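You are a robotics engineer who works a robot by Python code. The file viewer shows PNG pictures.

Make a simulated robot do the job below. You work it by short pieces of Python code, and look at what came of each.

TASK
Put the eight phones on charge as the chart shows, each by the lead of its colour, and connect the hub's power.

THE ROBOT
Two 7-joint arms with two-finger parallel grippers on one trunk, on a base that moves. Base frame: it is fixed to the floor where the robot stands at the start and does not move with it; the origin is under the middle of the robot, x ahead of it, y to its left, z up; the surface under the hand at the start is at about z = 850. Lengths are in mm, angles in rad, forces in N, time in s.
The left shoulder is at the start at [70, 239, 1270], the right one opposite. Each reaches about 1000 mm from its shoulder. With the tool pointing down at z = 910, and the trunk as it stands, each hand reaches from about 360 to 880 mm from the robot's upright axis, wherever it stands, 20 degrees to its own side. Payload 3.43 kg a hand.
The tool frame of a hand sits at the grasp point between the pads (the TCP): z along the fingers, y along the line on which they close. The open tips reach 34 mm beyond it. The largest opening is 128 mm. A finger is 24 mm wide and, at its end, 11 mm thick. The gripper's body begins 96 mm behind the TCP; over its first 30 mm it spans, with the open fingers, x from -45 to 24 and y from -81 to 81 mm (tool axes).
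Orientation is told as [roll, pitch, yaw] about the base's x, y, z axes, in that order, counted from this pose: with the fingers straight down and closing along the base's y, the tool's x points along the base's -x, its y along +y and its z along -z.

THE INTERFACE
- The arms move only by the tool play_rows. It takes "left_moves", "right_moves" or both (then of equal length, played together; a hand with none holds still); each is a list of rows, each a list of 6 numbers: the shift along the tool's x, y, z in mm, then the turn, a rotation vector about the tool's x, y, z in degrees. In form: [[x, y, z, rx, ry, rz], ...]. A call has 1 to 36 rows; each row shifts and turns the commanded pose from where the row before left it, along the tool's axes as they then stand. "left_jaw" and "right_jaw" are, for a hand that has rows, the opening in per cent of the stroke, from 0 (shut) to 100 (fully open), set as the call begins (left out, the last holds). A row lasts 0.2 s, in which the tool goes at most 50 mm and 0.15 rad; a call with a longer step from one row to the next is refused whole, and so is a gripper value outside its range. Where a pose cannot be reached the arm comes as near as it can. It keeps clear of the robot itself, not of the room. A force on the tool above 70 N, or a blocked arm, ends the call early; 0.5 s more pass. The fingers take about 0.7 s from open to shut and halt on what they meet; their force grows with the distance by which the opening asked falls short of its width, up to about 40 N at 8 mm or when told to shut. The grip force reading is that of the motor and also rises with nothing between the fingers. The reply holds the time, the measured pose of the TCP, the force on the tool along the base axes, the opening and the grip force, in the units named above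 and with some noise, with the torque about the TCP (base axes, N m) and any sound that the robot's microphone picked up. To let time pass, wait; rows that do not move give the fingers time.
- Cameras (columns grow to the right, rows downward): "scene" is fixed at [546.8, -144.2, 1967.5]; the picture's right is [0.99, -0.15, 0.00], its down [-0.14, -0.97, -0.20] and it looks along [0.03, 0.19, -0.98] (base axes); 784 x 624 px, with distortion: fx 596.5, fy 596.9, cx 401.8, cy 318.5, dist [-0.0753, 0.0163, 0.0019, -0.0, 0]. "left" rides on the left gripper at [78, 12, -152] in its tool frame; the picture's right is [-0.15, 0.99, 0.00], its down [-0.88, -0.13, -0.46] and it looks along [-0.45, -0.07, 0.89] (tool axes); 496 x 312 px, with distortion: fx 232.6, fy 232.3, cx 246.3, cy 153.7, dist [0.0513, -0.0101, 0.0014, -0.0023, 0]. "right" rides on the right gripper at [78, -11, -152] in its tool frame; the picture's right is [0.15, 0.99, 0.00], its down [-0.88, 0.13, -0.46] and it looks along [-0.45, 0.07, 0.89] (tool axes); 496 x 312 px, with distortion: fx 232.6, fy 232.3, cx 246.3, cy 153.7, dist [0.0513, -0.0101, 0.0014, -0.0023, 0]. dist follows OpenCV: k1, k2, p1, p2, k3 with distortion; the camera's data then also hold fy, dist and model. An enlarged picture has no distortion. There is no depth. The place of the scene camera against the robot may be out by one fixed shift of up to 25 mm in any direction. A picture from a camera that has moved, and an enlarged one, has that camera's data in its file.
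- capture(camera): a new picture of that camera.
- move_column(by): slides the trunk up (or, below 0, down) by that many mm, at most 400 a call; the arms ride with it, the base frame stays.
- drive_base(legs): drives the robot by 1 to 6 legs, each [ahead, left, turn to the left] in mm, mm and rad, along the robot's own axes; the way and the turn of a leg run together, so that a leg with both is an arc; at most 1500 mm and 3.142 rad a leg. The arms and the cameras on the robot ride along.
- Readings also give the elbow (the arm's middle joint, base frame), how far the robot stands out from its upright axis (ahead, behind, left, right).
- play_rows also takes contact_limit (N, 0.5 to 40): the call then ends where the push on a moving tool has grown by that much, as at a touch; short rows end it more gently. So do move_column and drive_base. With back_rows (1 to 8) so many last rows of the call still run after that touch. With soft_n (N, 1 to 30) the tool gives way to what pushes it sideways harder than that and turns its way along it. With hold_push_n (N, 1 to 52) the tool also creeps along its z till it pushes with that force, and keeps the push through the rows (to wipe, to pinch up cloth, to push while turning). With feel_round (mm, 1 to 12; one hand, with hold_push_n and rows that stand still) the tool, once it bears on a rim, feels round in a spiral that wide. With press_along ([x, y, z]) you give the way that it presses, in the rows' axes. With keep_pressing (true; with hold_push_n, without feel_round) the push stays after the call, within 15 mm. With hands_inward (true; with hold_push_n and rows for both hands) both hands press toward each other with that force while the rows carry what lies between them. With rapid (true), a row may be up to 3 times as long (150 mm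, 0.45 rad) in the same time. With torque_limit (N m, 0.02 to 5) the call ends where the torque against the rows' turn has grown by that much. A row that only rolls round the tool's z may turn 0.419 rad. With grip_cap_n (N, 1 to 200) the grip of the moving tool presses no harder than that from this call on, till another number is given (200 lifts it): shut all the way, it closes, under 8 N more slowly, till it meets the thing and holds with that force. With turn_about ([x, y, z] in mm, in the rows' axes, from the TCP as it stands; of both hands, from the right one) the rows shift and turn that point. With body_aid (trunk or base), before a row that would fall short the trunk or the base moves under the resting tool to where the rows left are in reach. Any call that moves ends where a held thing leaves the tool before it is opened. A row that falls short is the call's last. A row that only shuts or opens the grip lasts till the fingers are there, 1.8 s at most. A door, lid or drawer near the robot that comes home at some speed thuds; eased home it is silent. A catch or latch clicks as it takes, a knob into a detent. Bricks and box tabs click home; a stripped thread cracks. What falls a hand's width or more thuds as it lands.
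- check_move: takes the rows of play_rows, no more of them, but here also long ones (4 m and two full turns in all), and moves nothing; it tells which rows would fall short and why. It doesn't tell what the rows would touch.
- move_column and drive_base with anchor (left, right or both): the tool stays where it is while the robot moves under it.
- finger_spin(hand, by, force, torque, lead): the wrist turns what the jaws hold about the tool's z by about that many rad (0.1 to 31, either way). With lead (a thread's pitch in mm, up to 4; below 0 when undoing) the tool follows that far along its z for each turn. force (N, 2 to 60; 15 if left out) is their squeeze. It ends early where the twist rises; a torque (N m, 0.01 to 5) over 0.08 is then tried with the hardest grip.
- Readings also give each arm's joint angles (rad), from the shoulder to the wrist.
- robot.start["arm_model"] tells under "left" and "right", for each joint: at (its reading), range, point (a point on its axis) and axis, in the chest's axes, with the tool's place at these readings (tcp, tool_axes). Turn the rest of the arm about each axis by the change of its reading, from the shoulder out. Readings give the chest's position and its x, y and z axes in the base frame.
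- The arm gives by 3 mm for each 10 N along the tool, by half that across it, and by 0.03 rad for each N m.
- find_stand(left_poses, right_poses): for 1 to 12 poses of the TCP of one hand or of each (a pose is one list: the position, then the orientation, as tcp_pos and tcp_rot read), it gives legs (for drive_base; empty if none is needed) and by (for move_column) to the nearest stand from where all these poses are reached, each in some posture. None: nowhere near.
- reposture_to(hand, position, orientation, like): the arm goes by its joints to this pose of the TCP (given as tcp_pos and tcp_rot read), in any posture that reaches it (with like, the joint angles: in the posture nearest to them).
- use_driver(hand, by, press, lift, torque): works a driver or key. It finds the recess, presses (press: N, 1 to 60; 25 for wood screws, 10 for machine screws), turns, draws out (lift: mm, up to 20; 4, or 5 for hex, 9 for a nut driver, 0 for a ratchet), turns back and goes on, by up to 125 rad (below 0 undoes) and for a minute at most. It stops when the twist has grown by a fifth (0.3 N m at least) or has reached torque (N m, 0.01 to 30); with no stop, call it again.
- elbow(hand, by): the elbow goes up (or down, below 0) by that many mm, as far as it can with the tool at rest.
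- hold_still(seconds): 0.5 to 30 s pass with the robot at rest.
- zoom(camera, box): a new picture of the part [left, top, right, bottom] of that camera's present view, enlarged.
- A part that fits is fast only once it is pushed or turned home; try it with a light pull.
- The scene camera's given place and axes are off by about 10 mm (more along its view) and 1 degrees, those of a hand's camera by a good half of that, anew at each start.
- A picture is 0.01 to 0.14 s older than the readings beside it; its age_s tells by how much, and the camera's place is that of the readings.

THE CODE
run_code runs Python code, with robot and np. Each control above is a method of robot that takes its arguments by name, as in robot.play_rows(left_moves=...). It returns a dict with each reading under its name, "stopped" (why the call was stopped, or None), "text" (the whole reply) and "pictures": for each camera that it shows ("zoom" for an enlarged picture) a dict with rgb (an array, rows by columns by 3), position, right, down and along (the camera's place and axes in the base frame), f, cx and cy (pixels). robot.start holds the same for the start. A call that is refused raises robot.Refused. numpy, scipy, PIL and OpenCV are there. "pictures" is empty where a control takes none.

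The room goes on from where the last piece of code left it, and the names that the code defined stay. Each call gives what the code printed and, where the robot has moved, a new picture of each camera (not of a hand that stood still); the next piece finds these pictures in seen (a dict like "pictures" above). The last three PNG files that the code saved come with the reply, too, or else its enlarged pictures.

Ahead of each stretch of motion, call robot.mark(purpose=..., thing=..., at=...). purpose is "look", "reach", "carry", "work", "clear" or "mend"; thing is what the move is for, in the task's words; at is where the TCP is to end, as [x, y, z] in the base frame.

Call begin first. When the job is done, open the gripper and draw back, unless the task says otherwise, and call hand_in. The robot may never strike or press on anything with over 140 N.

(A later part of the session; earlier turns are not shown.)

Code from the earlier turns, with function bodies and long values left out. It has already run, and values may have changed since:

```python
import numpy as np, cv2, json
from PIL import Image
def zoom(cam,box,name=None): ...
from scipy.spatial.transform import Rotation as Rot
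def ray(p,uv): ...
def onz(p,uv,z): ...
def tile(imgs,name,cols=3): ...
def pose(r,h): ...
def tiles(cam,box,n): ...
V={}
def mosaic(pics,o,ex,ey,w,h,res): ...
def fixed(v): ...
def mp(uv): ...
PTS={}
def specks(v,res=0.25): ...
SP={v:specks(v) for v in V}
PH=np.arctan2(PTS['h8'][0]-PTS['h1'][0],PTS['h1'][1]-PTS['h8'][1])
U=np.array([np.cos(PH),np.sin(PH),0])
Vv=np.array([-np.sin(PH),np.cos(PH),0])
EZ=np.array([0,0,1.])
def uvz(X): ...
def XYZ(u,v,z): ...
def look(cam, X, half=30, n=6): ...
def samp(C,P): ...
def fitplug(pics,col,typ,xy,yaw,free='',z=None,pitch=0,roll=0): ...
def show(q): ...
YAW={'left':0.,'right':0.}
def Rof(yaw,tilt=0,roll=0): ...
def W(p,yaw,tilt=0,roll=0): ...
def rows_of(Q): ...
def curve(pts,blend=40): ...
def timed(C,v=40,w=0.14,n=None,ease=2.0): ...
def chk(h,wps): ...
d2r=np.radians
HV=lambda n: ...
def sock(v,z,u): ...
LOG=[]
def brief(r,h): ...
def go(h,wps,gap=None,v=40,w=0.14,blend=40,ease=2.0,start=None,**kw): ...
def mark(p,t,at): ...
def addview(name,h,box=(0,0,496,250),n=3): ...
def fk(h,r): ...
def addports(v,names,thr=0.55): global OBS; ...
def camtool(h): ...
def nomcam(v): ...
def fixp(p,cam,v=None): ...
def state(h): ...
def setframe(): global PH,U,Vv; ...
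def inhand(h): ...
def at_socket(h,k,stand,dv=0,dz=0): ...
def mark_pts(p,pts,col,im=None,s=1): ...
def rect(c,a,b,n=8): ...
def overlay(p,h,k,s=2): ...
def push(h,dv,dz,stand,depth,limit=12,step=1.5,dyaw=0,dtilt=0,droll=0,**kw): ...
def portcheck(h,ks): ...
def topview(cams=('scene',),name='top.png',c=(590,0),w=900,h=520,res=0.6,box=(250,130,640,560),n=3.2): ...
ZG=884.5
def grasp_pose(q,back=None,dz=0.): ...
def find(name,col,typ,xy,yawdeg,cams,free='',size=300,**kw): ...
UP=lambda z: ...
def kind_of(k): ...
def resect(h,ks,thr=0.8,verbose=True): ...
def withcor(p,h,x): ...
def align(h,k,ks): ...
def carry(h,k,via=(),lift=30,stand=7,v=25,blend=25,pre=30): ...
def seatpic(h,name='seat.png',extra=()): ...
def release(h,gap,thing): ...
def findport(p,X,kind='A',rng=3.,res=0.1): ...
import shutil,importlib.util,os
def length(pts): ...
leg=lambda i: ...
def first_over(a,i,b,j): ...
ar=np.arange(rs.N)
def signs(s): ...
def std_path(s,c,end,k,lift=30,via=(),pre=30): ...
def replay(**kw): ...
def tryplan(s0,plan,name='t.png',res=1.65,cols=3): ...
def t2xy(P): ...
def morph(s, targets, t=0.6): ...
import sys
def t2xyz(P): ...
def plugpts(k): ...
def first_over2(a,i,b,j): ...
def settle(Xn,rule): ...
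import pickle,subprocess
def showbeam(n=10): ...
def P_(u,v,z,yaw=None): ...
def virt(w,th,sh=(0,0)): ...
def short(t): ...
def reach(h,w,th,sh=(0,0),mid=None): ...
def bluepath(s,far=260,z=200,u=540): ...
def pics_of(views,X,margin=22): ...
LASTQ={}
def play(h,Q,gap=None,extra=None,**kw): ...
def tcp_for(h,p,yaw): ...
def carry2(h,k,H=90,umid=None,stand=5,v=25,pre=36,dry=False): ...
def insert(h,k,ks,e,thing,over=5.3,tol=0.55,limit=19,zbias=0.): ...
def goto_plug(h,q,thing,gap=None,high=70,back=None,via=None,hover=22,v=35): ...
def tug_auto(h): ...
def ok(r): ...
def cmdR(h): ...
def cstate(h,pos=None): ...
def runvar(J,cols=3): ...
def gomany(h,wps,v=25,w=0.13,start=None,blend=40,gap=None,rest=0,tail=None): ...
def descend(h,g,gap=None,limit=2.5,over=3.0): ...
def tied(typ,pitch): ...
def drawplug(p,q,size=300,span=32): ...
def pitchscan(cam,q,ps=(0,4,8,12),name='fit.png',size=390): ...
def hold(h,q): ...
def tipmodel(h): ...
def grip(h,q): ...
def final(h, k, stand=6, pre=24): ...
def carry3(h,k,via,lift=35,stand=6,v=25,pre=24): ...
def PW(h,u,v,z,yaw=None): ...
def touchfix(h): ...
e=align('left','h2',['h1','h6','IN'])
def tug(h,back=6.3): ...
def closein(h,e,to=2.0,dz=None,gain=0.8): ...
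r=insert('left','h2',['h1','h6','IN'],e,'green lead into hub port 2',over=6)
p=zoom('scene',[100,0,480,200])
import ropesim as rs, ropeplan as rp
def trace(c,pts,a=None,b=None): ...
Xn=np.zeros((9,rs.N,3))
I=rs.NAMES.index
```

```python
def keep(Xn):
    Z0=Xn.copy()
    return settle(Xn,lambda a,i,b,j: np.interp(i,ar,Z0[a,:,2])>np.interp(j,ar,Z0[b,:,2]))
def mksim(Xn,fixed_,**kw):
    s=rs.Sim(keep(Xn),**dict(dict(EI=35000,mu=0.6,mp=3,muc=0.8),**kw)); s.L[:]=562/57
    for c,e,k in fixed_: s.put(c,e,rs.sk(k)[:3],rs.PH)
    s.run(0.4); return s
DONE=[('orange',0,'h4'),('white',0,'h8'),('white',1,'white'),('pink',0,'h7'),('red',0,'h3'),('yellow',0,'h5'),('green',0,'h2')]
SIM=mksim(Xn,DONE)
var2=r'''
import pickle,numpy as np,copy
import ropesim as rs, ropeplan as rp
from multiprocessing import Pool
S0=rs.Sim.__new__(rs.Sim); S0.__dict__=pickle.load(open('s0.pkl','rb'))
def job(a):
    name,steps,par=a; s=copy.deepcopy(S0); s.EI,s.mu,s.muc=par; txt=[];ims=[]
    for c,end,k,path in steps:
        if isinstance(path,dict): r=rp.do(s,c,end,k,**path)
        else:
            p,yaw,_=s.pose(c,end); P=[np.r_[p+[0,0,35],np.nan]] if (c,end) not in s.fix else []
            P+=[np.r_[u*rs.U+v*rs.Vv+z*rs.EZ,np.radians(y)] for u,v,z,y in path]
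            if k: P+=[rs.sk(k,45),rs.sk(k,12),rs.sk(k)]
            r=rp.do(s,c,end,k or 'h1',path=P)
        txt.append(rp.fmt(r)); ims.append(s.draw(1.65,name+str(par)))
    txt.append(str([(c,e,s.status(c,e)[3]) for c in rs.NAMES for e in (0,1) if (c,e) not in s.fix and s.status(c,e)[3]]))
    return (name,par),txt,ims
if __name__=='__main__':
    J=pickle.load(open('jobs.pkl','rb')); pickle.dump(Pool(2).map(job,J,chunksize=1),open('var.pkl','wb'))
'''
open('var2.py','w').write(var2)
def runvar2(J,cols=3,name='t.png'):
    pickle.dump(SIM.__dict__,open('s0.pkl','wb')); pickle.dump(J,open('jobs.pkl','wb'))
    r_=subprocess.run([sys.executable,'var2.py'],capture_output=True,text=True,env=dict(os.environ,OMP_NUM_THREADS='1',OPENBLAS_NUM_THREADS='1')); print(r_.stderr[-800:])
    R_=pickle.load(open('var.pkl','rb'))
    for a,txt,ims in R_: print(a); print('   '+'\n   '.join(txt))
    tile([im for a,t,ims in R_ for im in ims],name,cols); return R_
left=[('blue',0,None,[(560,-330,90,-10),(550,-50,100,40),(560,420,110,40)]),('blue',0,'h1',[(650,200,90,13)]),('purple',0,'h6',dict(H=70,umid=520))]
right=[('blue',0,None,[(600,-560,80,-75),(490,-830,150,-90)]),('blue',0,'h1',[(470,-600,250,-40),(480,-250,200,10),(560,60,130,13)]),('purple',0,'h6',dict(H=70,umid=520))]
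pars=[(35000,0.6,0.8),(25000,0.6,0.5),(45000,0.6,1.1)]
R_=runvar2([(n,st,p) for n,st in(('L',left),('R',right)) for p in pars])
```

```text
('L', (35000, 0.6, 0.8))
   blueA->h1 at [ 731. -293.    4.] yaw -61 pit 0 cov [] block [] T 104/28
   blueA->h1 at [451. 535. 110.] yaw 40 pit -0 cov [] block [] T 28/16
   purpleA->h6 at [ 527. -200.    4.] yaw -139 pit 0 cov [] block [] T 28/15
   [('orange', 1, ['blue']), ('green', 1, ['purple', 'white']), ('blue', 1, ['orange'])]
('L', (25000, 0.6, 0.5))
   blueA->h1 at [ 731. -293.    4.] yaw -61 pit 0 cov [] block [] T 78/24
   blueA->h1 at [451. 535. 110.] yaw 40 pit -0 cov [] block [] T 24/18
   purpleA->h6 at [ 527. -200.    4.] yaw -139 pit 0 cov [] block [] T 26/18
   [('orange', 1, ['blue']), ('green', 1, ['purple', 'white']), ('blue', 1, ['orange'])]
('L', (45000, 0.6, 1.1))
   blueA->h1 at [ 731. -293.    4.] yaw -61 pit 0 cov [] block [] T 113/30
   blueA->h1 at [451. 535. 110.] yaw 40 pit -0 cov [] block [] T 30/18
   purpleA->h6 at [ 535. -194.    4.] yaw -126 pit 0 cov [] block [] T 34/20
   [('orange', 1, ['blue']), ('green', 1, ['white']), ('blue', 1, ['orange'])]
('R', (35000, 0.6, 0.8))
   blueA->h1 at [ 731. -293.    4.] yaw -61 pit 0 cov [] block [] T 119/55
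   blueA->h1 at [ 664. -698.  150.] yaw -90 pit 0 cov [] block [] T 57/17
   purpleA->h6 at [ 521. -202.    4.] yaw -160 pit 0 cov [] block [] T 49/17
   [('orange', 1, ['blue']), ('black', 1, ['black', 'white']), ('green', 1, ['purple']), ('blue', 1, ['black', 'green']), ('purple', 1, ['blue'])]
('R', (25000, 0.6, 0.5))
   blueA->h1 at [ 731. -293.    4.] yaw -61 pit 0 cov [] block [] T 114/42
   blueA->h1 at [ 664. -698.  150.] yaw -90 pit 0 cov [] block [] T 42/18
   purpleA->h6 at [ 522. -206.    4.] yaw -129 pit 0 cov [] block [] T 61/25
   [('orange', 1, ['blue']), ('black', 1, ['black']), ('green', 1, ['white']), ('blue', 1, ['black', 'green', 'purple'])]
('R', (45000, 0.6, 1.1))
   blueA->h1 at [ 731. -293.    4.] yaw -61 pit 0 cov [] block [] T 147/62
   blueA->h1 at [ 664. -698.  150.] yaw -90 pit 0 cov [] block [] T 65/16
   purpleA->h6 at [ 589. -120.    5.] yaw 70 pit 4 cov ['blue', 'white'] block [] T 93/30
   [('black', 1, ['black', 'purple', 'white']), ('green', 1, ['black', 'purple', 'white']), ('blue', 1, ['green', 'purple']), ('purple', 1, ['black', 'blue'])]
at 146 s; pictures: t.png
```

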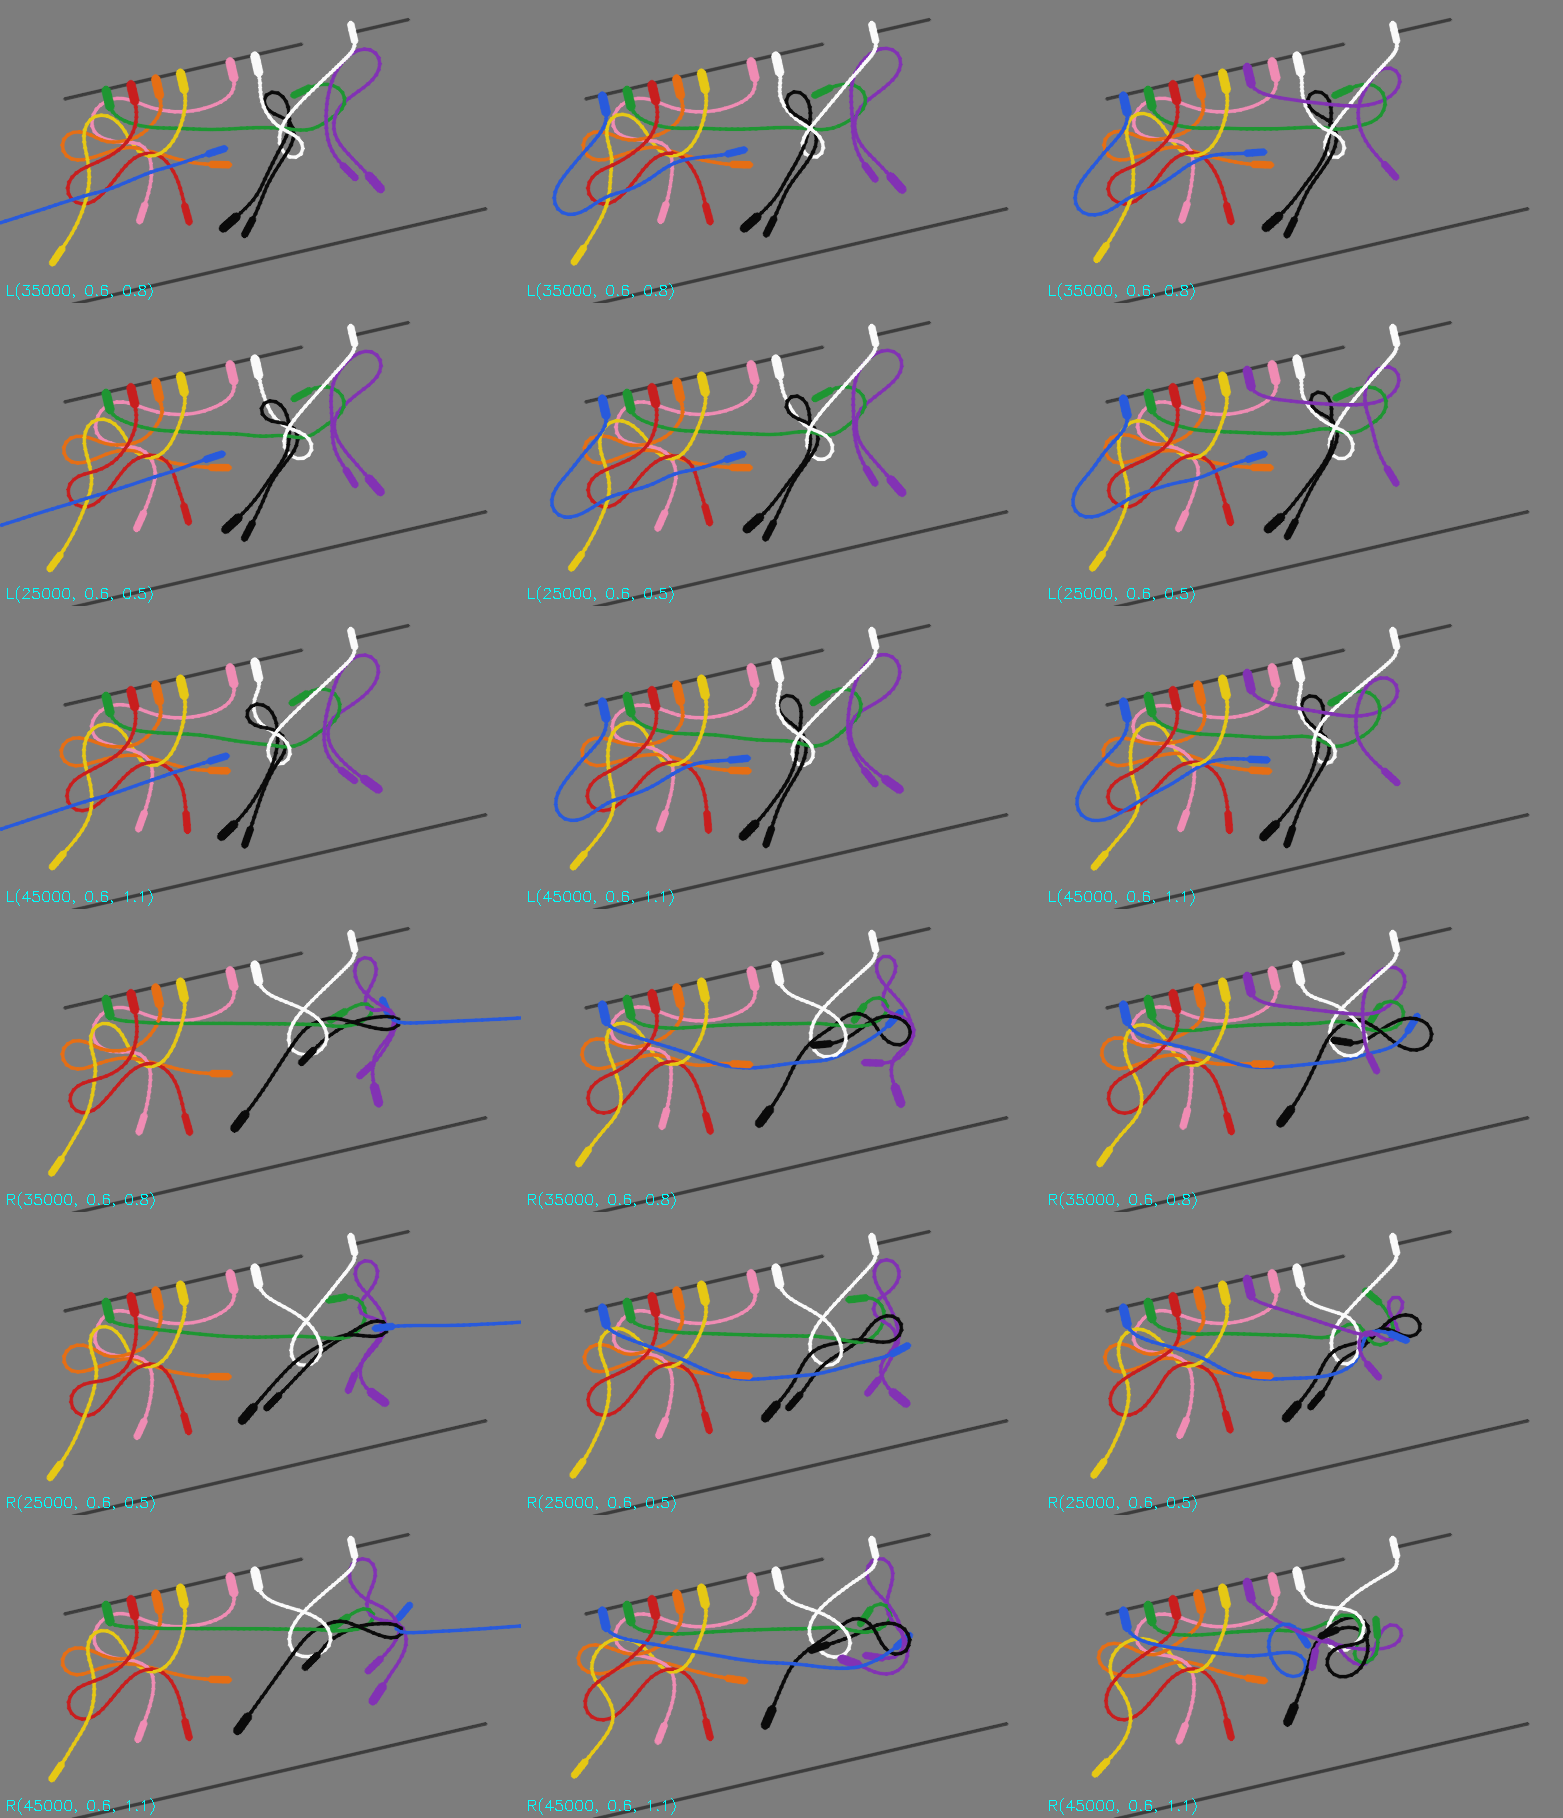

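```python
p=fixp(zoom('scene',[100,0,480,200]),'scene')
print('posts',onz(p,(443,108),865),onz(p,(415,65),865),'panel corners',onz(p,(492,123),858),onz(p,(205,115),858),'fixture',onz(p,(447,310),860),onz(p,(655,240),860),onz(p,(600,100),860))
T={'blueA':W([731,-293,884],d2r(-61)),'far420':W(XYZ(560,420,992),d2r(35)),'far460':W(XYZ(550,460,992),d2r(35)),'h1':W(XYZ(706,128,922),PH),'purpleph':W(XYZ(720,-420,1012),PH),'OUT':W(XYZ(704,-382,922),PH),'purpleA':W([527,-200,884],d2r(-139)),'greenS':W([678,-90,884],d2r(115))}
for th,d in ((13,130),(13,180),(20,120),(20,160)):
    print(th,d,{k:reach('right',w,d2r(th),(d*Vv)[:2])[:48] for k,w in T.items()})
```

```text
posts [491.43 732.6  865.  ] [467.28 789.55 865.  ] panel corners [541.23 712.38 858.  ] [235.86 765.75 858.  ] fixture [468.82 498.94 860.  ] [694.34 548.1  860.  ] [660.19 722.4  860.  ]
13 130 {'blueA': 'ok', 'far420': '(row 3: the arm would meet the other arm; short ', 'far460': '(row 3: the arm would meet the other arm; short ', 'h1': 'ok', 'purpleph': '(row 2: joint 7 at its end (1 is at the shoulder', 'OUT': 'ok', 'purpleA': 'ok', 'greenS': '(row 3: joint 7 at its end (1 is at the shoulder'}
13 180 {'blueA': 'ok', 'far420': '(row 3: the arm would meet the other arm; short ', 'far460': '(row 3: the arm would meet the other arm; short ', 'h1': 'ok', 'purpleph': '(row 2: joint 7 at its end (1 is at the shoulder', 'OUT': '(row 2: joint 7 at its end (1 is at the shoulder', 'purpleA': 'ok', 'greenS': '(row 3: joint 7 at its end (1 is at the shoulder'}
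20 120 {'blueA': 'ok', 'far420': '(row 3: the arm would meet the other arm; short ', 'far460': '(row 3: the arm would meet the other arm; short ', 'h1': 'ok', 'purpleph': 'ok', 'OUT': 'ok', 'purpleA': 'ok', 'greenS': '(row 3: joint 7 at its end (1 is at the shoulder'}
20 160 {'blueA': 'ok', 'far420': '(row 3: the arm would meet the other arm; short ', 'far460': '(row 3: the arm would meet the other arm; short ', 'h1': 'ok', 'purpleph': '(row 2: joint 7 at its end (1 is at the shoulder', 'OUT': 'ok', 'purpleA': 'ok', 'greenS': '(row 3: joint 7 at its end (1 is at the shoulder'}
at 146 s; pictures: scene, 653_zoom.png
```

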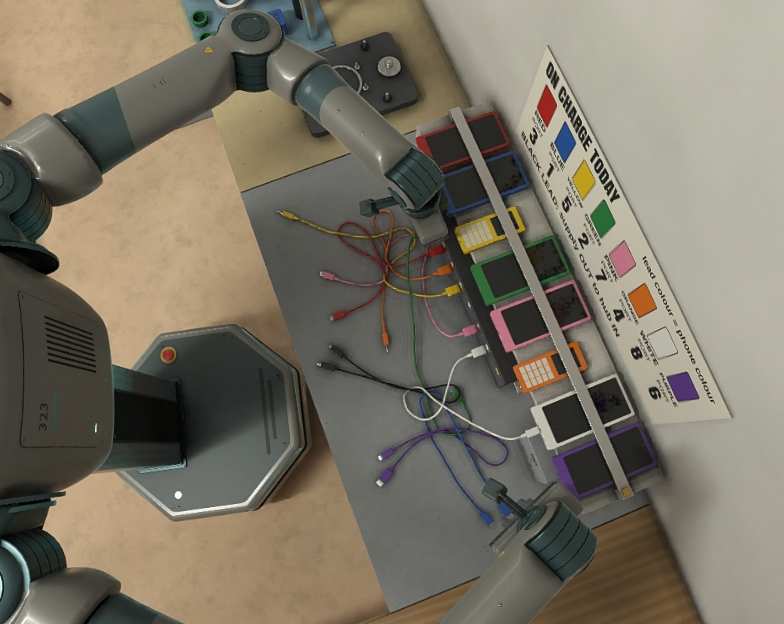

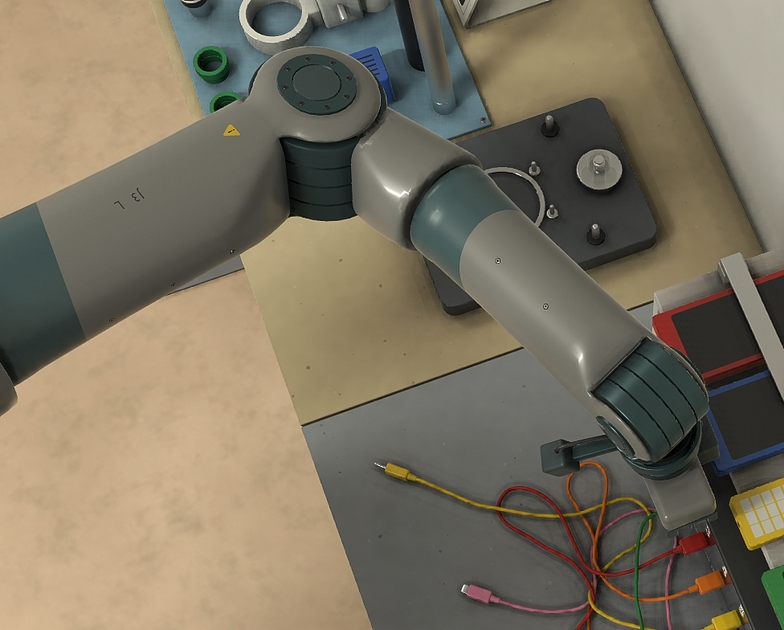

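```python
ps=fixed('L4')+[]
im=mosaic(fixed('L4')+fixed('L0'),[150,350,0],[0,-1,0],[-1,0,0],1600,1200,2.0)
im2=mosaic([fixp(robot.capture(camera='scene')['pictures']['scene'],'scene')],[150,350,0],[0,-1,0],[-1,0,0],1600,1200,2.0)
for I_ in(im,im2):
    for x in range(-400,751,200):
        for y in range(-400,1101,200):
            k,r=int((350-y)/2+400),int((150-x)/2+300); cv2.circle(I_,(k,r),2,(0,255,255),-1); cv2.putText(I_,'%d,%d'%(x,y),(k+3,r),0,0.3,(0,255,255),1)
tile([im,im2],'t.png',2)
th=d2r(20); sh=(120*Vv)[:2]
def both(lw,rw):
    def rows(h,wps):
        Q=[cstate(h)]+wps; return rows_of(Q)
    return robot.check_move(left_moves=rows('left',lw),right_moves=rows('right',rw))['text']
for park in ([430,560,1130],[380,600,1150]):
    L=W(park,d2r(10)); s=cstate('left'); m=s+UP(120)-W(80*U,0); mr=W([560,-150,1020],0)
    for k in('far420','far460'): print(park,k,both([m,L,L,L],[mr,mr,(mr+virt(T[k],th,sh))/2,virt(T[k],th,sh)]))
```

```text
[430, 560, 1130] far420 every row is in reach
[430, 560, 1130] far460 every row is in reach
[380, 600, 1150] far420 every row is in reach
[380, 600, 1150] far460 every row is in reach
at 146 s; pictures: scene, t.png
```

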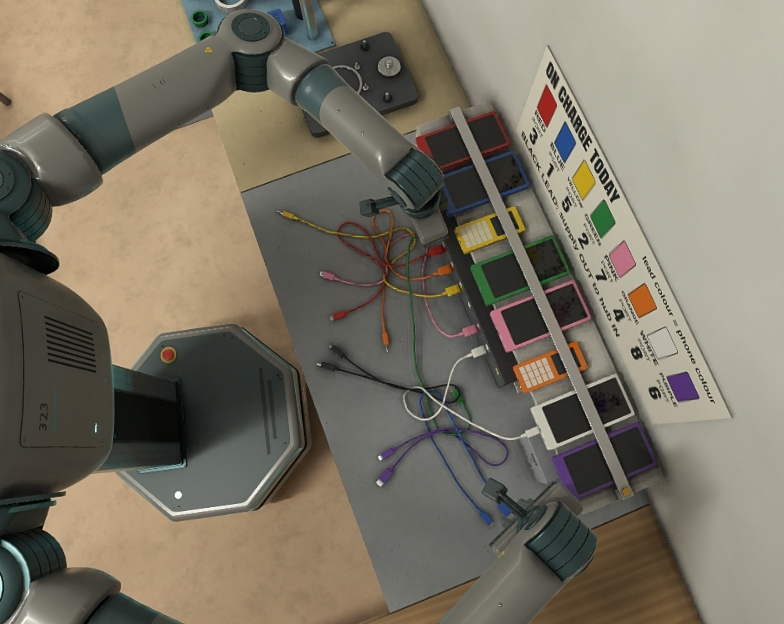

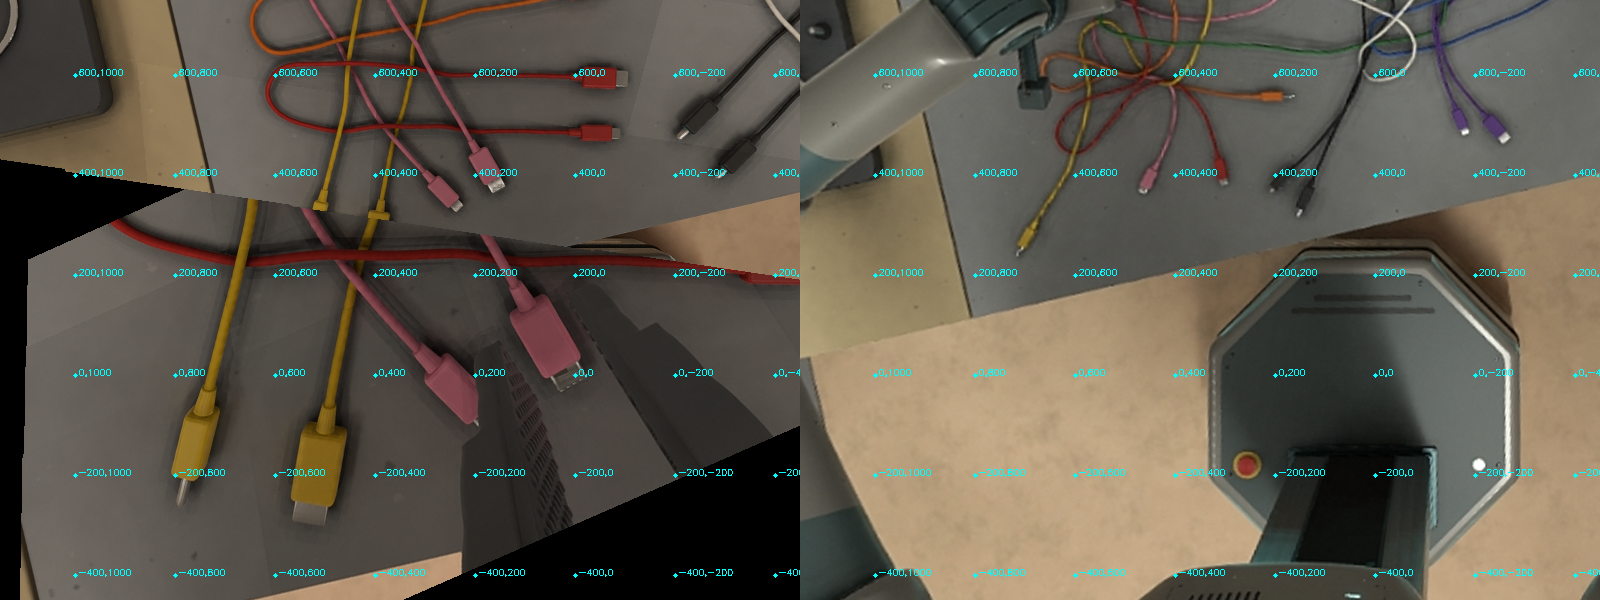

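```python
L=W([400,530,1130],d2r(10)); s=cstate('left'); m=s+UP(120)-W(80*U,0); mr=W([560,-150,1020],0)
print(both([m,L,L,L],[mr,mr,(mr+virt(T['far460'],th,sh))/2,virt(T['far460'],th,sh)]))
release('left',26,'green lead, hub plug')
mark('clear','green lead, hub plug',L)
s=cstate('left'); w1=s+UP(32)-W(4*U,0); w2=s+UP(110)-W(90*U,0); w2[4:]=0
r=gomany('left',[w1,w2,L],v=40,blend=[14,70])
if r is not None:
    mark('reach','blue lead, hub plug',[731,-293,ZG])
    r=robot.drive_base(legs=[[-10,120,0.349]],anchor='right'); LAST=r; print(r['text'])
```

```text
every row is in reach
t 147.1 stop None | pos [666.5, 241.8, 918.8] rot [0.003, -0.132, 0.224] F [-0.4, 0.1, 0.2] M [0.01, -0.01, 0.01] gap 25.8 grip 0.0 | left joints allow a turn about the tool's z of: [4.189, -1.92]
t 151.2 stop None | pos [399.7, 531.3, 1130.9] rot [0.0, 0.004, 0.168] F [0.3, 0.0, 0.6] M [0.0, 0.01, 0.04] gap 25.8 grip 0.0 | left joints allow a turn about the tool's z of: [3.665, -2.269]
   err [-0.3  1.3  0.9] [-0.37 -0.23  0.  ]
time_s: 155.0
left_tcp_pos: [166.0, 751.3, 1131.9]
left_tcp_rot: [0.002, 0.003, 0.517]
left_force: [-0.1, -0.4, 0.4]
left_moment: [0.01, 0.04, 0.03]
left_finger_gap: 25.8
left_grip_force: 0.1
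left_joint angles: [1.41, 1.566, -1.103, 2.084, 1.724, -1.84, 0.709]
left_elbow: [-161.9, 779.7, 1276.8]
right_tcp_pos: [725.0, -287.7, 1016.4]
right_tcp_rot: [-0.001, 0.0, -0.982]
right_force: [-0.5, 0.0, -0.2]
right_moment: [0.02, -0.03, 0.0]
right_finger_gap: 28.0
right_grip_force: 0.0
right_joint angles: [1.473, 1.258, -1.461, 1.36, -1.604, 1.578, -1.714]
right_elbow: [405.8, -404.9, 1254.2]
trunk travel left (down, up): [-746.0, 194.0]
robot x, y, heading: [-30.8, 115.7, 0.347]
stands out: [642.0, 299.0, 739.0, 711.0]
chest position: [-27.1, 117.5, 1265.3]
chest axes: [[0.9406, 0.3396, -0.0026], [-0.3396, 0.9406, -0.0001], [0.0025, 0.001, 1.0]]
at 155 s; pictures: scene, left
```

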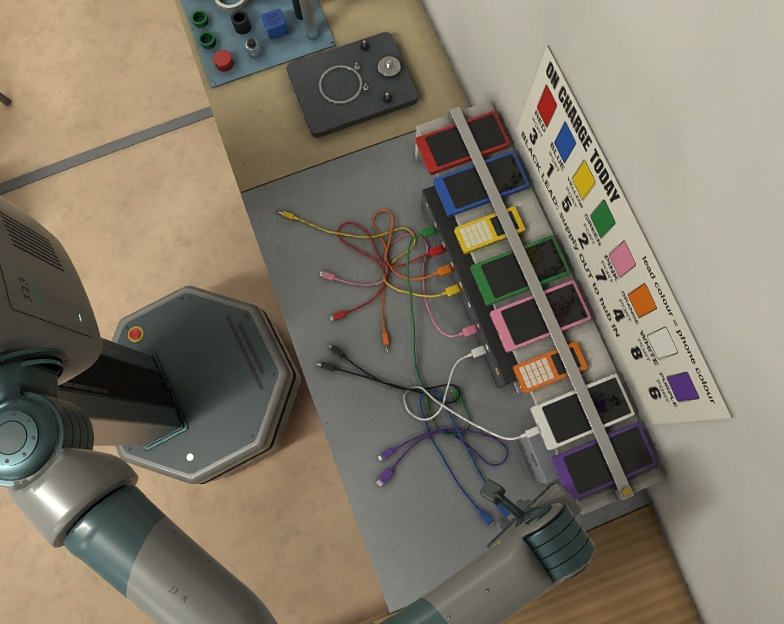

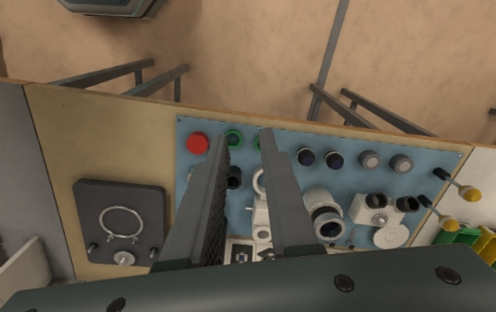

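```python
CMD0={'left':(Rot.from_euler('z',0.347).as_matrix()@cmdR('left'),len(LOG)),'right':(cmdR('right'),len(LOG))}
def cmdR(h):
    R,n=CMD0[h]
    for hh,rows,gap,kw,r in LOG[n:]:
        if hh==h:
            for row in rows: R=R@Rot.from_rotvec(np.radians(row[3:])).as_matrix()
    return R
YAW['left']=0.517
for h in('left','right'): print(h,np.degrees(cstate(h)[3:]),np.degrees(state(h)[3:]))
o=portcheck('right',['OUT','purple'])
V['R2']=dict(cam='right',pics=tiles('right',[0,0,496,200],3),pose=pose(LAST,'right')); sp=specks('R2')
M=np.array([v for k,v in PTS.items() if k.startswith('m_')]+[x[0] for x in SP['S0']])
d=np.array([(x[0]-M[np.linalg.norm(M-x[0],axis=1).argmin()])[:2] for x in sp]); d=d[np.linalg.norm(d,axis=1)<8]; print(len(sp),d)
q=find('bA','blue','A',(731,-293),-60,['right'],size=450)
```

```text
left [29.88  0.   -0.  ] [29.62 -0.17  0.11]
right [-56.  -0.   0.] [-56.26  -0.    -0.06]
OUT [ 0.  -1.9 -1.2] 0.96
purple [ 0.   -1.9  -0.75] 0.94
24 [[ 0.11 -1.44]
 [ 0.07 -1.41]
 [ 0.11 -1.41]
 [ 0.1  -1.42]
 [ 0.11 -1.33]
 [ 0.12 -1.38]
 [ 0.14 -1.43]
 [ 0.14 -1.4 ]
 [ 0.13 -1.36]
 [ 0.15 -1.38]
 [ 0.11 -1.59]
 [-0.07 -1.77]
 [ 0.24 -1.67]
 [-0.02 -1.91]
 [ 0.03 -1.93]
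 [-0.08 -1.59]
 [-0.19 -1.65]
 [-0.06 -1.6 ]
 [-0.06 -1.59]
 [-0.14 -1.72]
 [-0.42 -1.66]]
bA x 731.80 y -291.61 z 852.62 yaw -60.08 pitch 0.00 roll 0.00 L 26.00 W 16.00 T 8.00 score 0.44
at 155 s; pictures: fit.png
```

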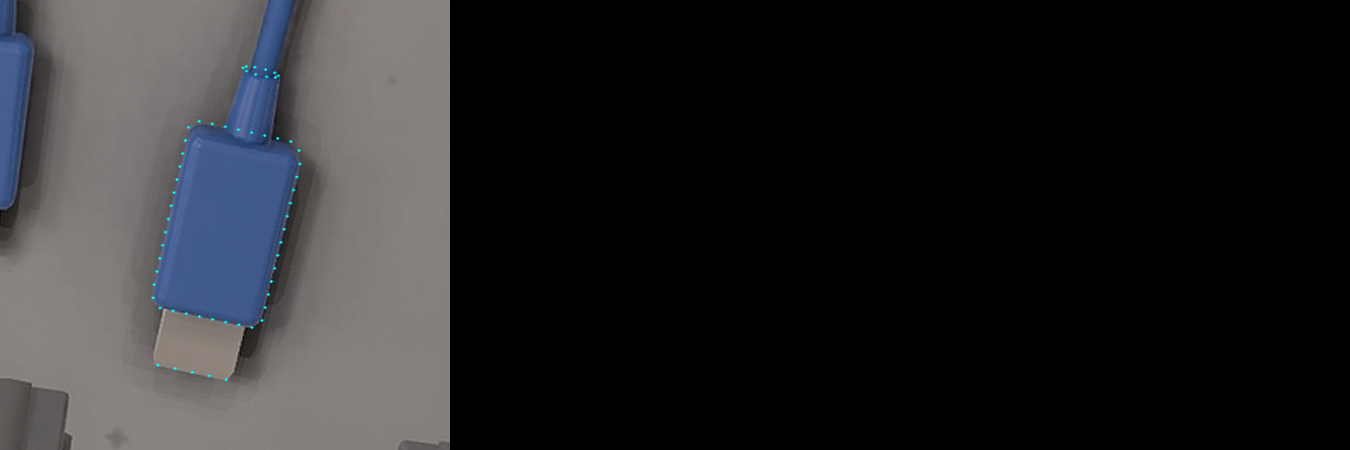

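```python
p=fixp(robot.capture(camera='right')['pictures']['right'],'right'); t,R=pose(LAST,'right')
for uv in ((68,203),(15,255),(437,239),(481,298)):
    o,d=ray(p,uv); o=R.T@(o-t); d=R.T@d; print(uv,o+d*(-96-o[2])/d[2],o+d*(24-o[0])/d[0])
g=grasp_pose(q); R=Rof(g[3])
for c in ([-24,70,-96],[24,70,-96],[-24,81,-96],[-45,30,-110]): print(c,uvz(g[:3]+R@np.array(c)))
```

```text
(68, 203) [ 22.49 -63.26 -96.  ] [ 24.   -61.98 -97.6 ]
(15, 255) [ -4.17 -85.18 -96.  ] [  24.    -61.49 -116.45]
(437, 239) [ 25.07  62.48 -96.  ] [ 24.    63.98 -94.81]
(481, 298) [ -2.99  96.19 -96.  ] [  24.     60.22 -115.87]
[-24, 70, -96] [ 720.43 -450.04  980.5 ]
[24, 70, -96] [ 706.5  -404.11  980.5 ]
[-24, 81, -96] [ 730.96 -446.85  980.5 ]
[-45, 30, -110] [ 688.25 -481.75  994.5 ]
at 155 s; pictures: none, as the robot has not moved
```

```python
mark('reach','blue lead, hub plug',g)
gomany('right',[g+UP(70),g+UP(22)],v=35,blend=30)
q=find('bA','blue','A',(q['x'],q['y']),np.degrees(q['yaw']),['right'],size=450)
r=descend('right',grasp_pose(q))
grip('right',q)
if r['stopped']: touchfix('right')
```

```text
t 156.6 stop None | pos [729.1, -289.7, 908.9] rot [-0.004, 0.0, -1.054] F [0.4, 0.0, 0.3] M [-0.06, -0.02, -0.03] gap 28.0 grip 0.1 | right joints allow a turn about the tool's z of: [4.538, -1.222]
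   err [-1.7   0.18  2.4 ] [-0.31 -0.   -0.23]
bA x 731.19 y -292.11 z 852.62 yaw -60.15 pitch 0.00 roll 0.00 L 26.00 W 16.00 T 8.00 score 0.47
t 159.2 stop stopped in row 10 (right hand): the force on the tool changed by as much as was asked; the commanded pose now lies on the row's line, as far along as the tool got | pos [733.0, -289.5, 882.9] rot [-0.002, -0.002, -1.054] F [-0.3, 0.4, -0.3] M [-0.01, -0.02, 0.03] gap 28.0 grip 0.1 | right joints allow a turn about the tool's z of: [4.712, -1.222] / stopped in row 10 (right hand): the force on the tool changed by as much as was asked; the commanded pose now lies on the row's line, as far along as the tool got
   err [2.81 0.87 1.1 ] [-0.24  0.11 -0.11]
before grip x 732.47 y -290.30 z 852.62 yaw -59.17 pitch 0.00 roll 0.00 L 26.00 W 16.00 T 8.00 score 0.41 in tool [-0.37 -0.79 30.28]
t 160.3 stop None | pos [733.7, -290.0, 883.2] rot [-0.004, 0.0, -1.054] F [-0.5, 0.6, 0.0] M [-0.01, -0.02, -0.01] gap 14.8 grip 40.0 | right joints allow a turn about the tool's z of: [4.712, -1.222] / right_mean force: [0.0, -0.05, 0.34]
touch fix 1.5
at 160 s; pictures: scene, right, fit.png
```

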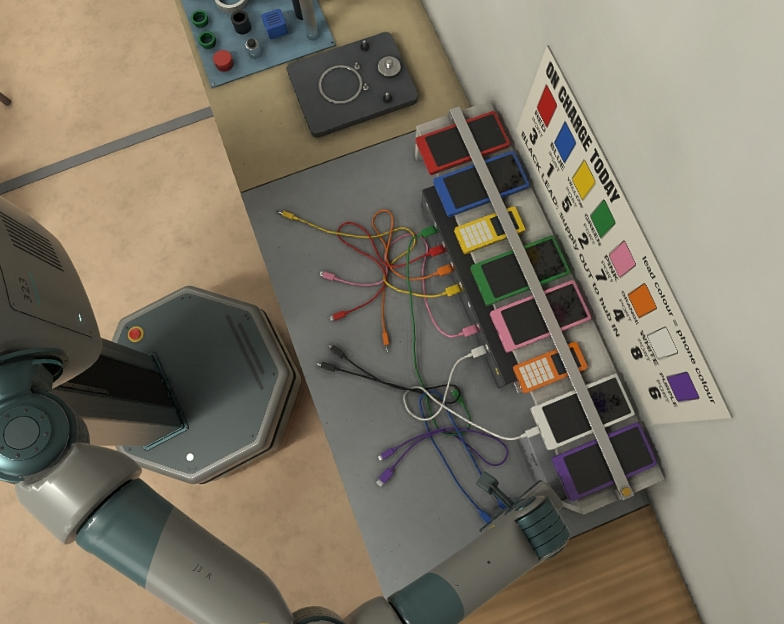

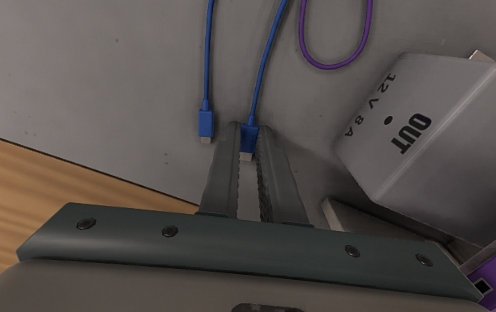

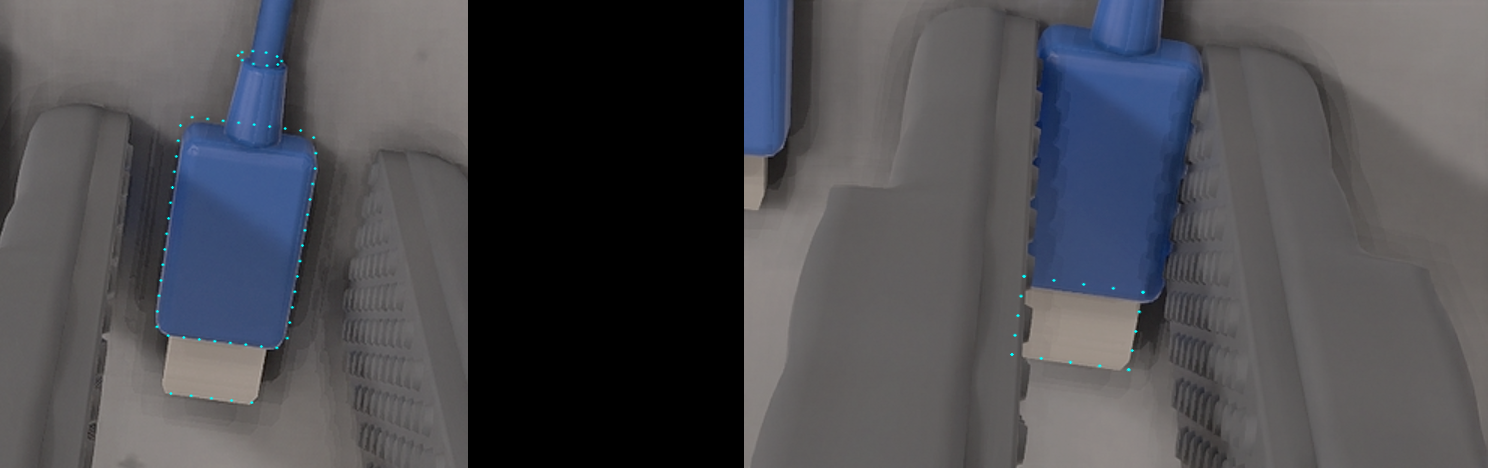

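```python
mark('carry','blue lead, drawn out of the heap',PW('right',560,390,110,35))
s=cstate('right')
r=gomany('right',[s+UP(40),PW('right',560,-330,90,-15),PW('right',550,-50,100,30),PW('right',556,200,108,35)],v=27,start=LASTQ['right'],blend=[25,70,70])
topview(c=(590,30),w=820,h=460,res=0.6)
```

```text
t 166.8 stop None | pos [496.1, 322.3, 988.9] rot [0.001, -0.005, 0.604] F [0.6, 0.2, -0.6] M [-0.06, -0.03, -0.01] gap 14.8 grip 40.5 | right joints allow a turn about the tool's z of: [5.061, -1.047]
   err [0.56 2.47 0.5 ] [-0.39  0.17  0.06]
at 167 s; pictures: scene, right, top.png
```

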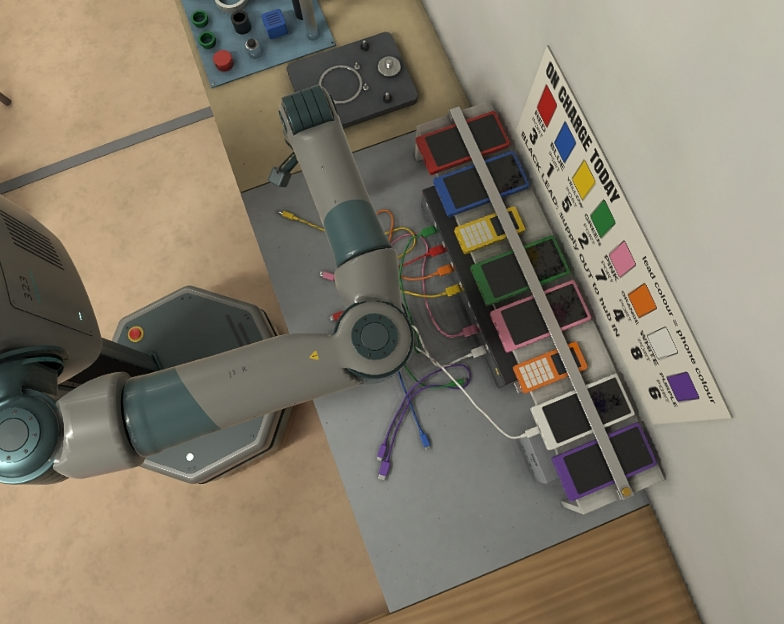

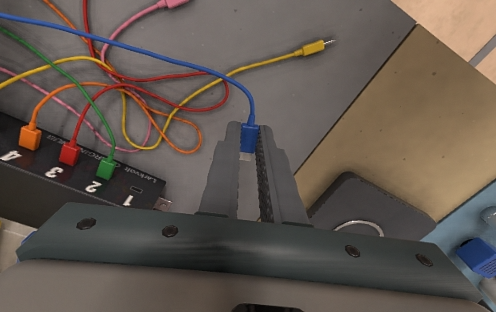

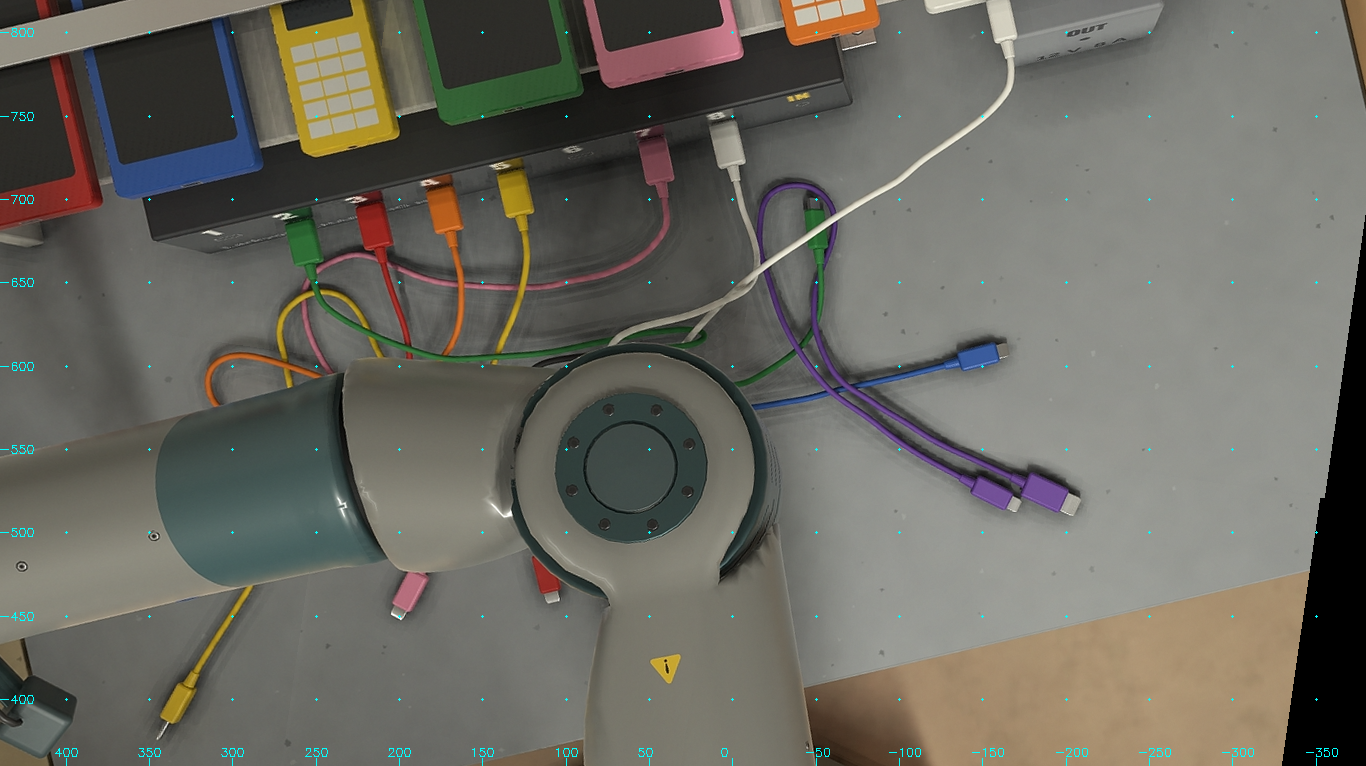

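```python
import inspect
print(LAST['text'][:1500] if 'text' in LAST else LAST.keys())
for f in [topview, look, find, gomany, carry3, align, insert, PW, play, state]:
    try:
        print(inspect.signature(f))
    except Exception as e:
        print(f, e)
topview()
```

```text
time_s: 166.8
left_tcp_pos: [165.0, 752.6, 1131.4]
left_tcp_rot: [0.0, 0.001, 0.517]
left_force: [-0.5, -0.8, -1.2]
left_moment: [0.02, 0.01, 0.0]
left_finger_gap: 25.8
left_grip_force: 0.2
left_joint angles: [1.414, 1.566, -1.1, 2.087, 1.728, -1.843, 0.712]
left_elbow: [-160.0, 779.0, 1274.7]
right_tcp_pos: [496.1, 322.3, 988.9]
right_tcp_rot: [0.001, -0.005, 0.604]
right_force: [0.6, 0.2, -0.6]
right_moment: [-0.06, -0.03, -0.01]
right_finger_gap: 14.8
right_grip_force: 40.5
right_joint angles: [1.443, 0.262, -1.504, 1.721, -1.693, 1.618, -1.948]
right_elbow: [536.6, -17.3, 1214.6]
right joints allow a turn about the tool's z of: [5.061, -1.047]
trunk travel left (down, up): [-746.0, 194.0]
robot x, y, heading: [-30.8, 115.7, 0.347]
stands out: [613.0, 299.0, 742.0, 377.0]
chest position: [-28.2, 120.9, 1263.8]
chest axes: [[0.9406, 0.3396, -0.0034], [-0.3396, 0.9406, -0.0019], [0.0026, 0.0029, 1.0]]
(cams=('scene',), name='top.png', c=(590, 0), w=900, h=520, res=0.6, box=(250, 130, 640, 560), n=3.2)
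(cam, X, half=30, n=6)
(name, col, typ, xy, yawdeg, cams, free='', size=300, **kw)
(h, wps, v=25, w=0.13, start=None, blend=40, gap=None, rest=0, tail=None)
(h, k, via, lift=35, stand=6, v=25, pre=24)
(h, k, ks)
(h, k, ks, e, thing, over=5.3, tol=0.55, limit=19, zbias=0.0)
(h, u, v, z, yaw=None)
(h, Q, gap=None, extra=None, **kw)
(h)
at 167 s; pictures: top.png
```

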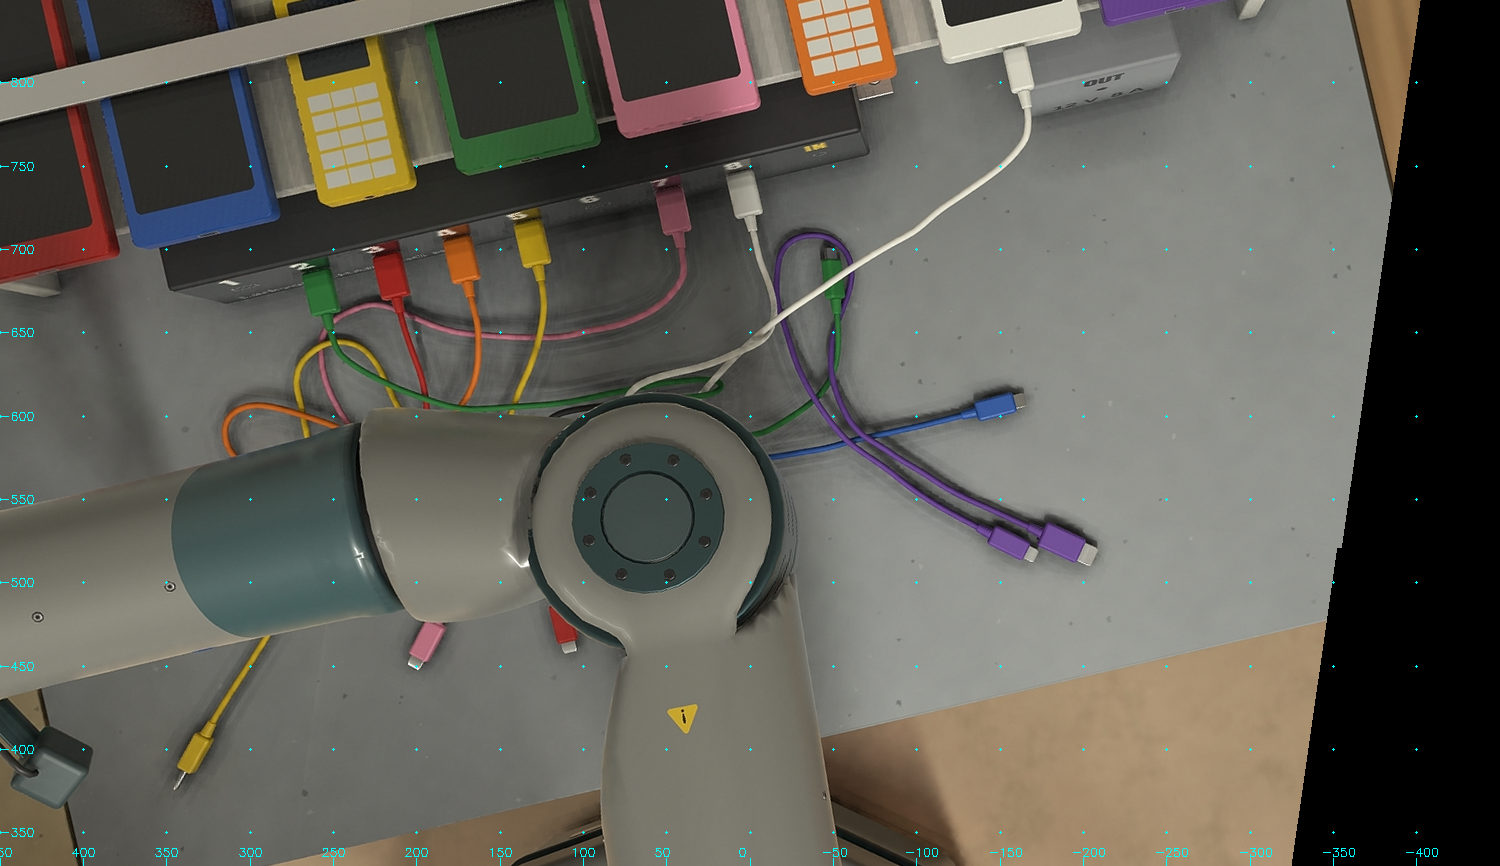

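```python
from PIL import Image
import cv2
ims=[]
for c in ['left','right']:
    r=robot.capture(camera=c)
    ims.append(cv2.resize(r['pictures'][c]['rgb'],None,fx=2,fy=2,interpolation=cv2.INTER_CUBIC))
Image.fromarray(np.vstack(ims)).save('hands.png')
r=robot.capture(camera='scene')
Image.fromarray(cv2.resize(r['pictures']['scene']['rgb'],None,fx=1.6,fy=1.6,interpolation=cv2.INTER_CUBIC)).save('scene.png')
```

```text
at 167 s; pictures: hands.png, scene.png
```

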